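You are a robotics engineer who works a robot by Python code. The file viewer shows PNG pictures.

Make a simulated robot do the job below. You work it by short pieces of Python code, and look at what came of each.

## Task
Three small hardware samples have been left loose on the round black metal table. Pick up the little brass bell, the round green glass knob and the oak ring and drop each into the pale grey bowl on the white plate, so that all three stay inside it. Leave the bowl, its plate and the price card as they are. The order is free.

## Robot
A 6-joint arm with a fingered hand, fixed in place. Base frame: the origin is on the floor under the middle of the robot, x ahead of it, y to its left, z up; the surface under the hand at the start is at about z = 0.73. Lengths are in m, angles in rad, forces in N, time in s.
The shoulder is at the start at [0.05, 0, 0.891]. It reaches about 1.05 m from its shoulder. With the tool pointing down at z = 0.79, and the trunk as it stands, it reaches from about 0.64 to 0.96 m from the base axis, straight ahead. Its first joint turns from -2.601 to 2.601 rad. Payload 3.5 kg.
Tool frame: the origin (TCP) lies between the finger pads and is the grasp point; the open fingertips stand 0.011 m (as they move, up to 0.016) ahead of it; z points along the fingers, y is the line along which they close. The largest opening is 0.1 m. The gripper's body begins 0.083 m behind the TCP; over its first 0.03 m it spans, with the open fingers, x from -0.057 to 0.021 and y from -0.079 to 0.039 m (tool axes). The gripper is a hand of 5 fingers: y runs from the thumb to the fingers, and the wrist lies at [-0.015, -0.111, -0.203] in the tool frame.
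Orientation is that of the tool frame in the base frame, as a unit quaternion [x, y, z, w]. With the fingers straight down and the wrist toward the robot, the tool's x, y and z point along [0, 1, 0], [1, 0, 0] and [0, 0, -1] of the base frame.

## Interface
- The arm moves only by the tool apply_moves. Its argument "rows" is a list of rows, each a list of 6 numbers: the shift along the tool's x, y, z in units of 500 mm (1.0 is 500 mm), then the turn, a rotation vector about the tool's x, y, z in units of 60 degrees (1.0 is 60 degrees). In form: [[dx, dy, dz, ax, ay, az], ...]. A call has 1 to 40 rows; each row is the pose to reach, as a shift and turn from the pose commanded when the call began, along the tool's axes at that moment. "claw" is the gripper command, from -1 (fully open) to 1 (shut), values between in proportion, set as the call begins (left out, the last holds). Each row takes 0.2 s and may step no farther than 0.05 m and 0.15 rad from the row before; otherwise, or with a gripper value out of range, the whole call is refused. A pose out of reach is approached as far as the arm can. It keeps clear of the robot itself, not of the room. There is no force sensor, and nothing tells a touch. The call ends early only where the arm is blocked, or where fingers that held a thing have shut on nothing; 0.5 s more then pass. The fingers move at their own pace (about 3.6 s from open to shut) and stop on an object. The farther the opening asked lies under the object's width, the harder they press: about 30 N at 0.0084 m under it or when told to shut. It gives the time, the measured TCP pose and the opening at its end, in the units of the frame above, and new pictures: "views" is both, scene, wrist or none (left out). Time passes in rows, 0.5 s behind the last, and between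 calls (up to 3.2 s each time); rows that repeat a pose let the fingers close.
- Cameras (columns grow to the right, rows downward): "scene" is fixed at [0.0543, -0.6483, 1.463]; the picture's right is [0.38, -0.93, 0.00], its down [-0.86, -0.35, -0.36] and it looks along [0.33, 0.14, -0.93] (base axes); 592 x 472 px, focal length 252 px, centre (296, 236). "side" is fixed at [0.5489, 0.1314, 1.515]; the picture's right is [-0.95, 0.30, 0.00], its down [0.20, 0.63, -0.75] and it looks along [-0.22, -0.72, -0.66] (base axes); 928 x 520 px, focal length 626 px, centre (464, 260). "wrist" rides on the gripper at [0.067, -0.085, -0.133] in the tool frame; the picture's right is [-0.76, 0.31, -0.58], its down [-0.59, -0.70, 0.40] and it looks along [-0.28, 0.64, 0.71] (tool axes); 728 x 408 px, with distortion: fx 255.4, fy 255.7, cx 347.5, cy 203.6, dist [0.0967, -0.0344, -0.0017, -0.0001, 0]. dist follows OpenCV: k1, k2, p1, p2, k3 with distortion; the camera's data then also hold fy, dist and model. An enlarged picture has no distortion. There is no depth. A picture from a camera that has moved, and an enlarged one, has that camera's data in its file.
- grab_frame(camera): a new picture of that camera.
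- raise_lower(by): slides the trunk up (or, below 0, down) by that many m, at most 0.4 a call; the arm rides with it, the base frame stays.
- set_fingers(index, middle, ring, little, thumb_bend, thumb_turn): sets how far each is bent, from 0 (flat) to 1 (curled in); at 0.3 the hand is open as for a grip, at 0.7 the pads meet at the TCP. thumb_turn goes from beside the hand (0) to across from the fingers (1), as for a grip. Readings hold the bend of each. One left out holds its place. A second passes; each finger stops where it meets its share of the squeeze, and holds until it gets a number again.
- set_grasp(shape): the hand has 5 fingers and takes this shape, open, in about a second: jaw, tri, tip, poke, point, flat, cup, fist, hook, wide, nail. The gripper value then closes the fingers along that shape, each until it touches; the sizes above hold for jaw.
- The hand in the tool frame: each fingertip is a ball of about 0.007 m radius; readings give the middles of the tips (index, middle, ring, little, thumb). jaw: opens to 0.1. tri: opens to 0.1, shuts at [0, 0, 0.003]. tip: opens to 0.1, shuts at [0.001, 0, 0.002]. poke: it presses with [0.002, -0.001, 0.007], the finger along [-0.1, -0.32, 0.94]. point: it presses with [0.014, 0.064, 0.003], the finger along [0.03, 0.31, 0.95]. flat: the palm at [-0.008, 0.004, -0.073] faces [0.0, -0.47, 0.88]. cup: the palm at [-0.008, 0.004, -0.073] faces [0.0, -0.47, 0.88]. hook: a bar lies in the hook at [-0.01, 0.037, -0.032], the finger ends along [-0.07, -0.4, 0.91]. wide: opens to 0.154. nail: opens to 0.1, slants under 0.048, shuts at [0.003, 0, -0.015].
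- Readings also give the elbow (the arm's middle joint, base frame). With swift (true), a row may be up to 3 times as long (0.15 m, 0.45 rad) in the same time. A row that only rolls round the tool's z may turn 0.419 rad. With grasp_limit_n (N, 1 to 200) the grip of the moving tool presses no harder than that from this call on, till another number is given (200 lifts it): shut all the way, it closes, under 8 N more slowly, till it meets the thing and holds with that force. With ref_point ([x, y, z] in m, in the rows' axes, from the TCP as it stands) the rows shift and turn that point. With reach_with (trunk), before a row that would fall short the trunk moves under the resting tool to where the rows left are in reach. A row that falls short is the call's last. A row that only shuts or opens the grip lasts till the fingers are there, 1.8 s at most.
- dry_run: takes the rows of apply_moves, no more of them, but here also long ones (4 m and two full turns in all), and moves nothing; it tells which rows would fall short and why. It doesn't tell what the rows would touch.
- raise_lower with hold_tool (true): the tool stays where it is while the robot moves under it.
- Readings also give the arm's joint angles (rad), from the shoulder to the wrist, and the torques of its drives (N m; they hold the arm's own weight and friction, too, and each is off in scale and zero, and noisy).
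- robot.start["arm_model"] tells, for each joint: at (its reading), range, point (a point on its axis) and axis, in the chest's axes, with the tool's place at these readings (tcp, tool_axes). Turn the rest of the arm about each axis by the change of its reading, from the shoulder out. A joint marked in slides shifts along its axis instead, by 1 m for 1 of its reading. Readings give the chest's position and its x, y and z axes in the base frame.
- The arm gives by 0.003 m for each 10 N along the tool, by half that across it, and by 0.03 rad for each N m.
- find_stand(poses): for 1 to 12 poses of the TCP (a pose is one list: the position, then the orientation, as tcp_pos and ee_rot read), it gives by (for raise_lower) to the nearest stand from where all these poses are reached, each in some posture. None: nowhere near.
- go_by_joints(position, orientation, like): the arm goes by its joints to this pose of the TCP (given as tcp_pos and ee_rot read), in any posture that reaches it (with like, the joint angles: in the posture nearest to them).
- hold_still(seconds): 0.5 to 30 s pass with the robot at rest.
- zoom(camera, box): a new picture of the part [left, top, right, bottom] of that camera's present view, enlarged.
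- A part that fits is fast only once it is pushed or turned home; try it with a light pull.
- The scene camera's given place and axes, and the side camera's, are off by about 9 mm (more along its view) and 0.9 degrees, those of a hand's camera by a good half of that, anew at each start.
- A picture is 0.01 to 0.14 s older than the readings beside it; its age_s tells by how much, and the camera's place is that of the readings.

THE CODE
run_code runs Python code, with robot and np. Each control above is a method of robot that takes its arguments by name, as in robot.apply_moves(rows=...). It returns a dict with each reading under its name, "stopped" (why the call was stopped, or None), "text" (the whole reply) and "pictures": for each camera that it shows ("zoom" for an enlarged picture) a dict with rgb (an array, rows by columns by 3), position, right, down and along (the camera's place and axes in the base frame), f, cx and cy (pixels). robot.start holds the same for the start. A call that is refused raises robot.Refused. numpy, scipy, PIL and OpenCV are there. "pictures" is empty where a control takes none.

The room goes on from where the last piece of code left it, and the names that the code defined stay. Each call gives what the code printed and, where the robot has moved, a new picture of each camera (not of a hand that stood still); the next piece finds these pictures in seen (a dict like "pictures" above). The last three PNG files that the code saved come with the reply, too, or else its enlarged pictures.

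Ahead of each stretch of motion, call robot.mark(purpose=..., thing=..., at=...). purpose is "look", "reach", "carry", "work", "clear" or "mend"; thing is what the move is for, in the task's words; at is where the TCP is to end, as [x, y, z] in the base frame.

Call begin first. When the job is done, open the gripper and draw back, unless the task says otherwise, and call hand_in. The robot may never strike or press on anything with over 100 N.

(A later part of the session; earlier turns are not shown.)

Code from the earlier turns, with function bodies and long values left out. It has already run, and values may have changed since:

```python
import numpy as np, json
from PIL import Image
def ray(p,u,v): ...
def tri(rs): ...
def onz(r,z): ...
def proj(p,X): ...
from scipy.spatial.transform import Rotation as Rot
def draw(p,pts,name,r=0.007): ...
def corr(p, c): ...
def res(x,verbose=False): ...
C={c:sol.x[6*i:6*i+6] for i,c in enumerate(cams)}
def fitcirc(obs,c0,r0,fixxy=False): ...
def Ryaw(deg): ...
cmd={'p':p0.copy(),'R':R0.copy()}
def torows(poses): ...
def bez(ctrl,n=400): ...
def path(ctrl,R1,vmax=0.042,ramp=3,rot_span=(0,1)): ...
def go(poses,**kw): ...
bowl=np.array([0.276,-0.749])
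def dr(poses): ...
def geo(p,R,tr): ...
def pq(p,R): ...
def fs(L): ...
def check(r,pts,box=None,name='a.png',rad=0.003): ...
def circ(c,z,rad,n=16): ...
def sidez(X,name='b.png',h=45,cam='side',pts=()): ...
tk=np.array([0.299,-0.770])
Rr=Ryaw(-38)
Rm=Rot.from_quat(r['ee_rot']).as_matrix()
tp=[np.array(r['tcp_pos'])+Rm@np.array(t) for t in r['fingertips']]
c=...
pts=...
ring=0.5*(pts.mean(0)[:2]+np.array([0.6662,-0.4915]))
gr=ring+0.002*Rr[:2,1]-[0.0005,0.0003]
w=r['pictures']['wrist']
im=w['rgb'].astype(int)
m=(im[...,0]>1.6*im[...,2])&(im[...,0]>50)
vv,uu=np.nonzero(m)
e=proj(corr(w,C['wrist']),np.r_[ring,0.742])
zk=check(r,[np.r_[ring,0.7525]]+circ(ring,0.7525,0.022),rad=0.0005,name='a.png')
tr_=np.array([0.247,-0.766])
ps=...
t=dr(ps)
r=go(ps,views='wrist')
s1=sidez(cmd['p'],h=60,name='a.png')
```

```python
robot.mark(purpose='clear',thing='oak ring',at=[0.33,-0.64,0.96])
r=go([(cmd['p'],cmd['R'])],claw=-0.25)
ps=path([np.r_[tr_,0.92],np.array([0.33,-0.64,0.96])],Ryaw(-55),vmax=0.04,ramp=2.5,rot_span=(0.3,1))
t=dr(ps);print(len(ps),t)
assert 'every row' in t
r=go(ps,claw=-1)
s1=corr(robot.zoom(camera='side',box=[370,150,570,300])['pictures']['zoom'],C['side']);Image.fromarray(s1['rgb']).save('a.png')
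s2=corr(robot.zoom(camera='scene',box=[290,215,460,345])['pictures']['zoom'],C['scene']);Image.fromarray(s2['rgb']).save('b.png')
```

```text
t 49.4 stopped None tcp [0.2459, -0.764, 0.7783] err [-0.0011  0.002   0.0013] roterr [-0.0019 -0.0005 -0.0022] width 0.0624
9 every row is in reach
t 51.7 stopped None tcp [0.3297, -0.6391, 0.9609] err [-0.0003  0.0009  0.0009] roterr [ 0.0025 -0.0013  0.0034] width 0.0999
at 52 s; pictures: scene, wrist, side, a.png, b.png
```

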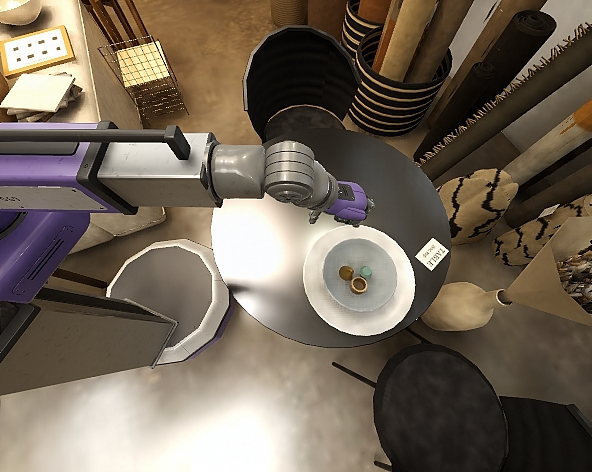

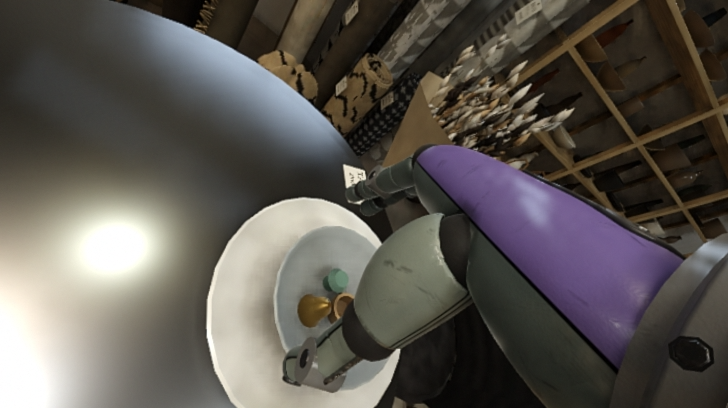

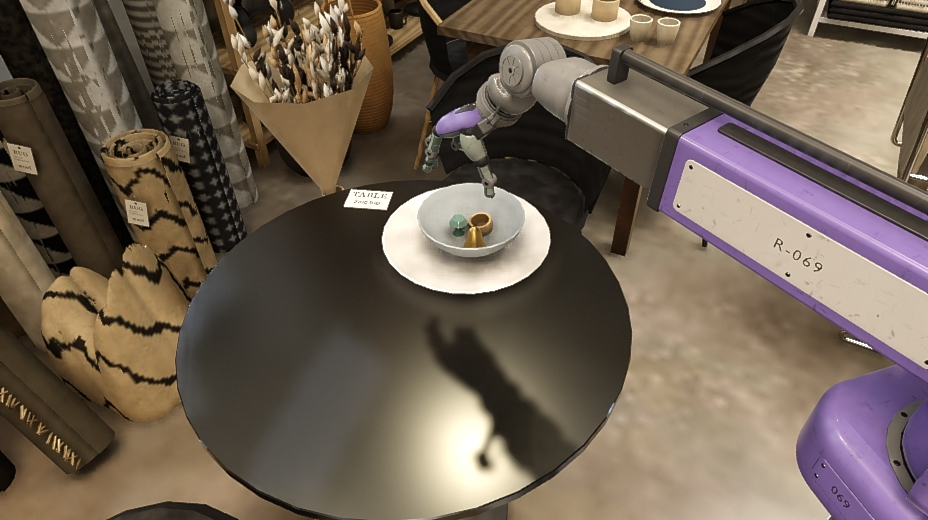

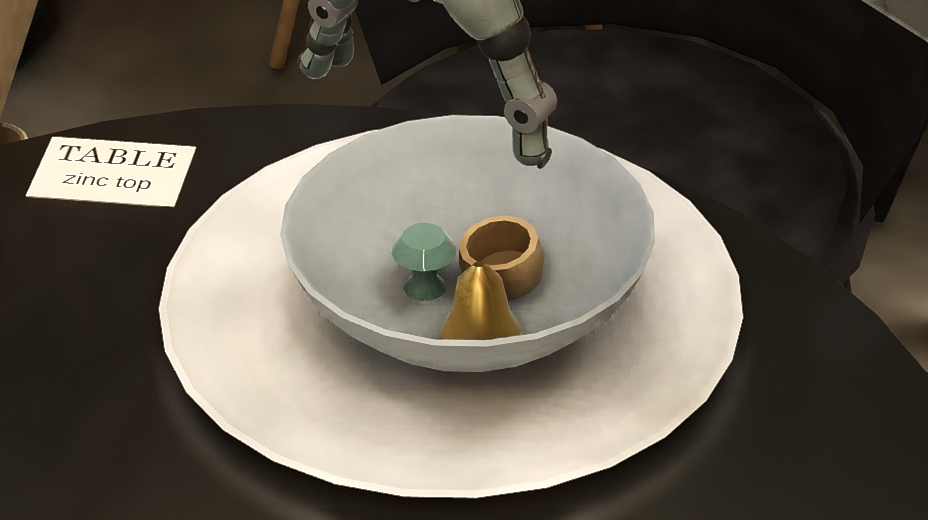

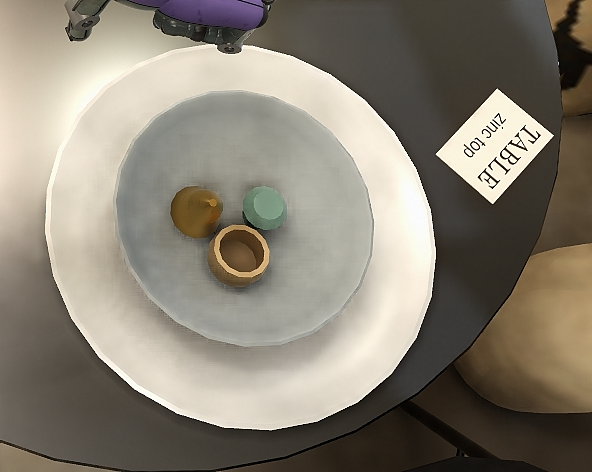

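Request:
hand_in()

```text
Handed in.
```

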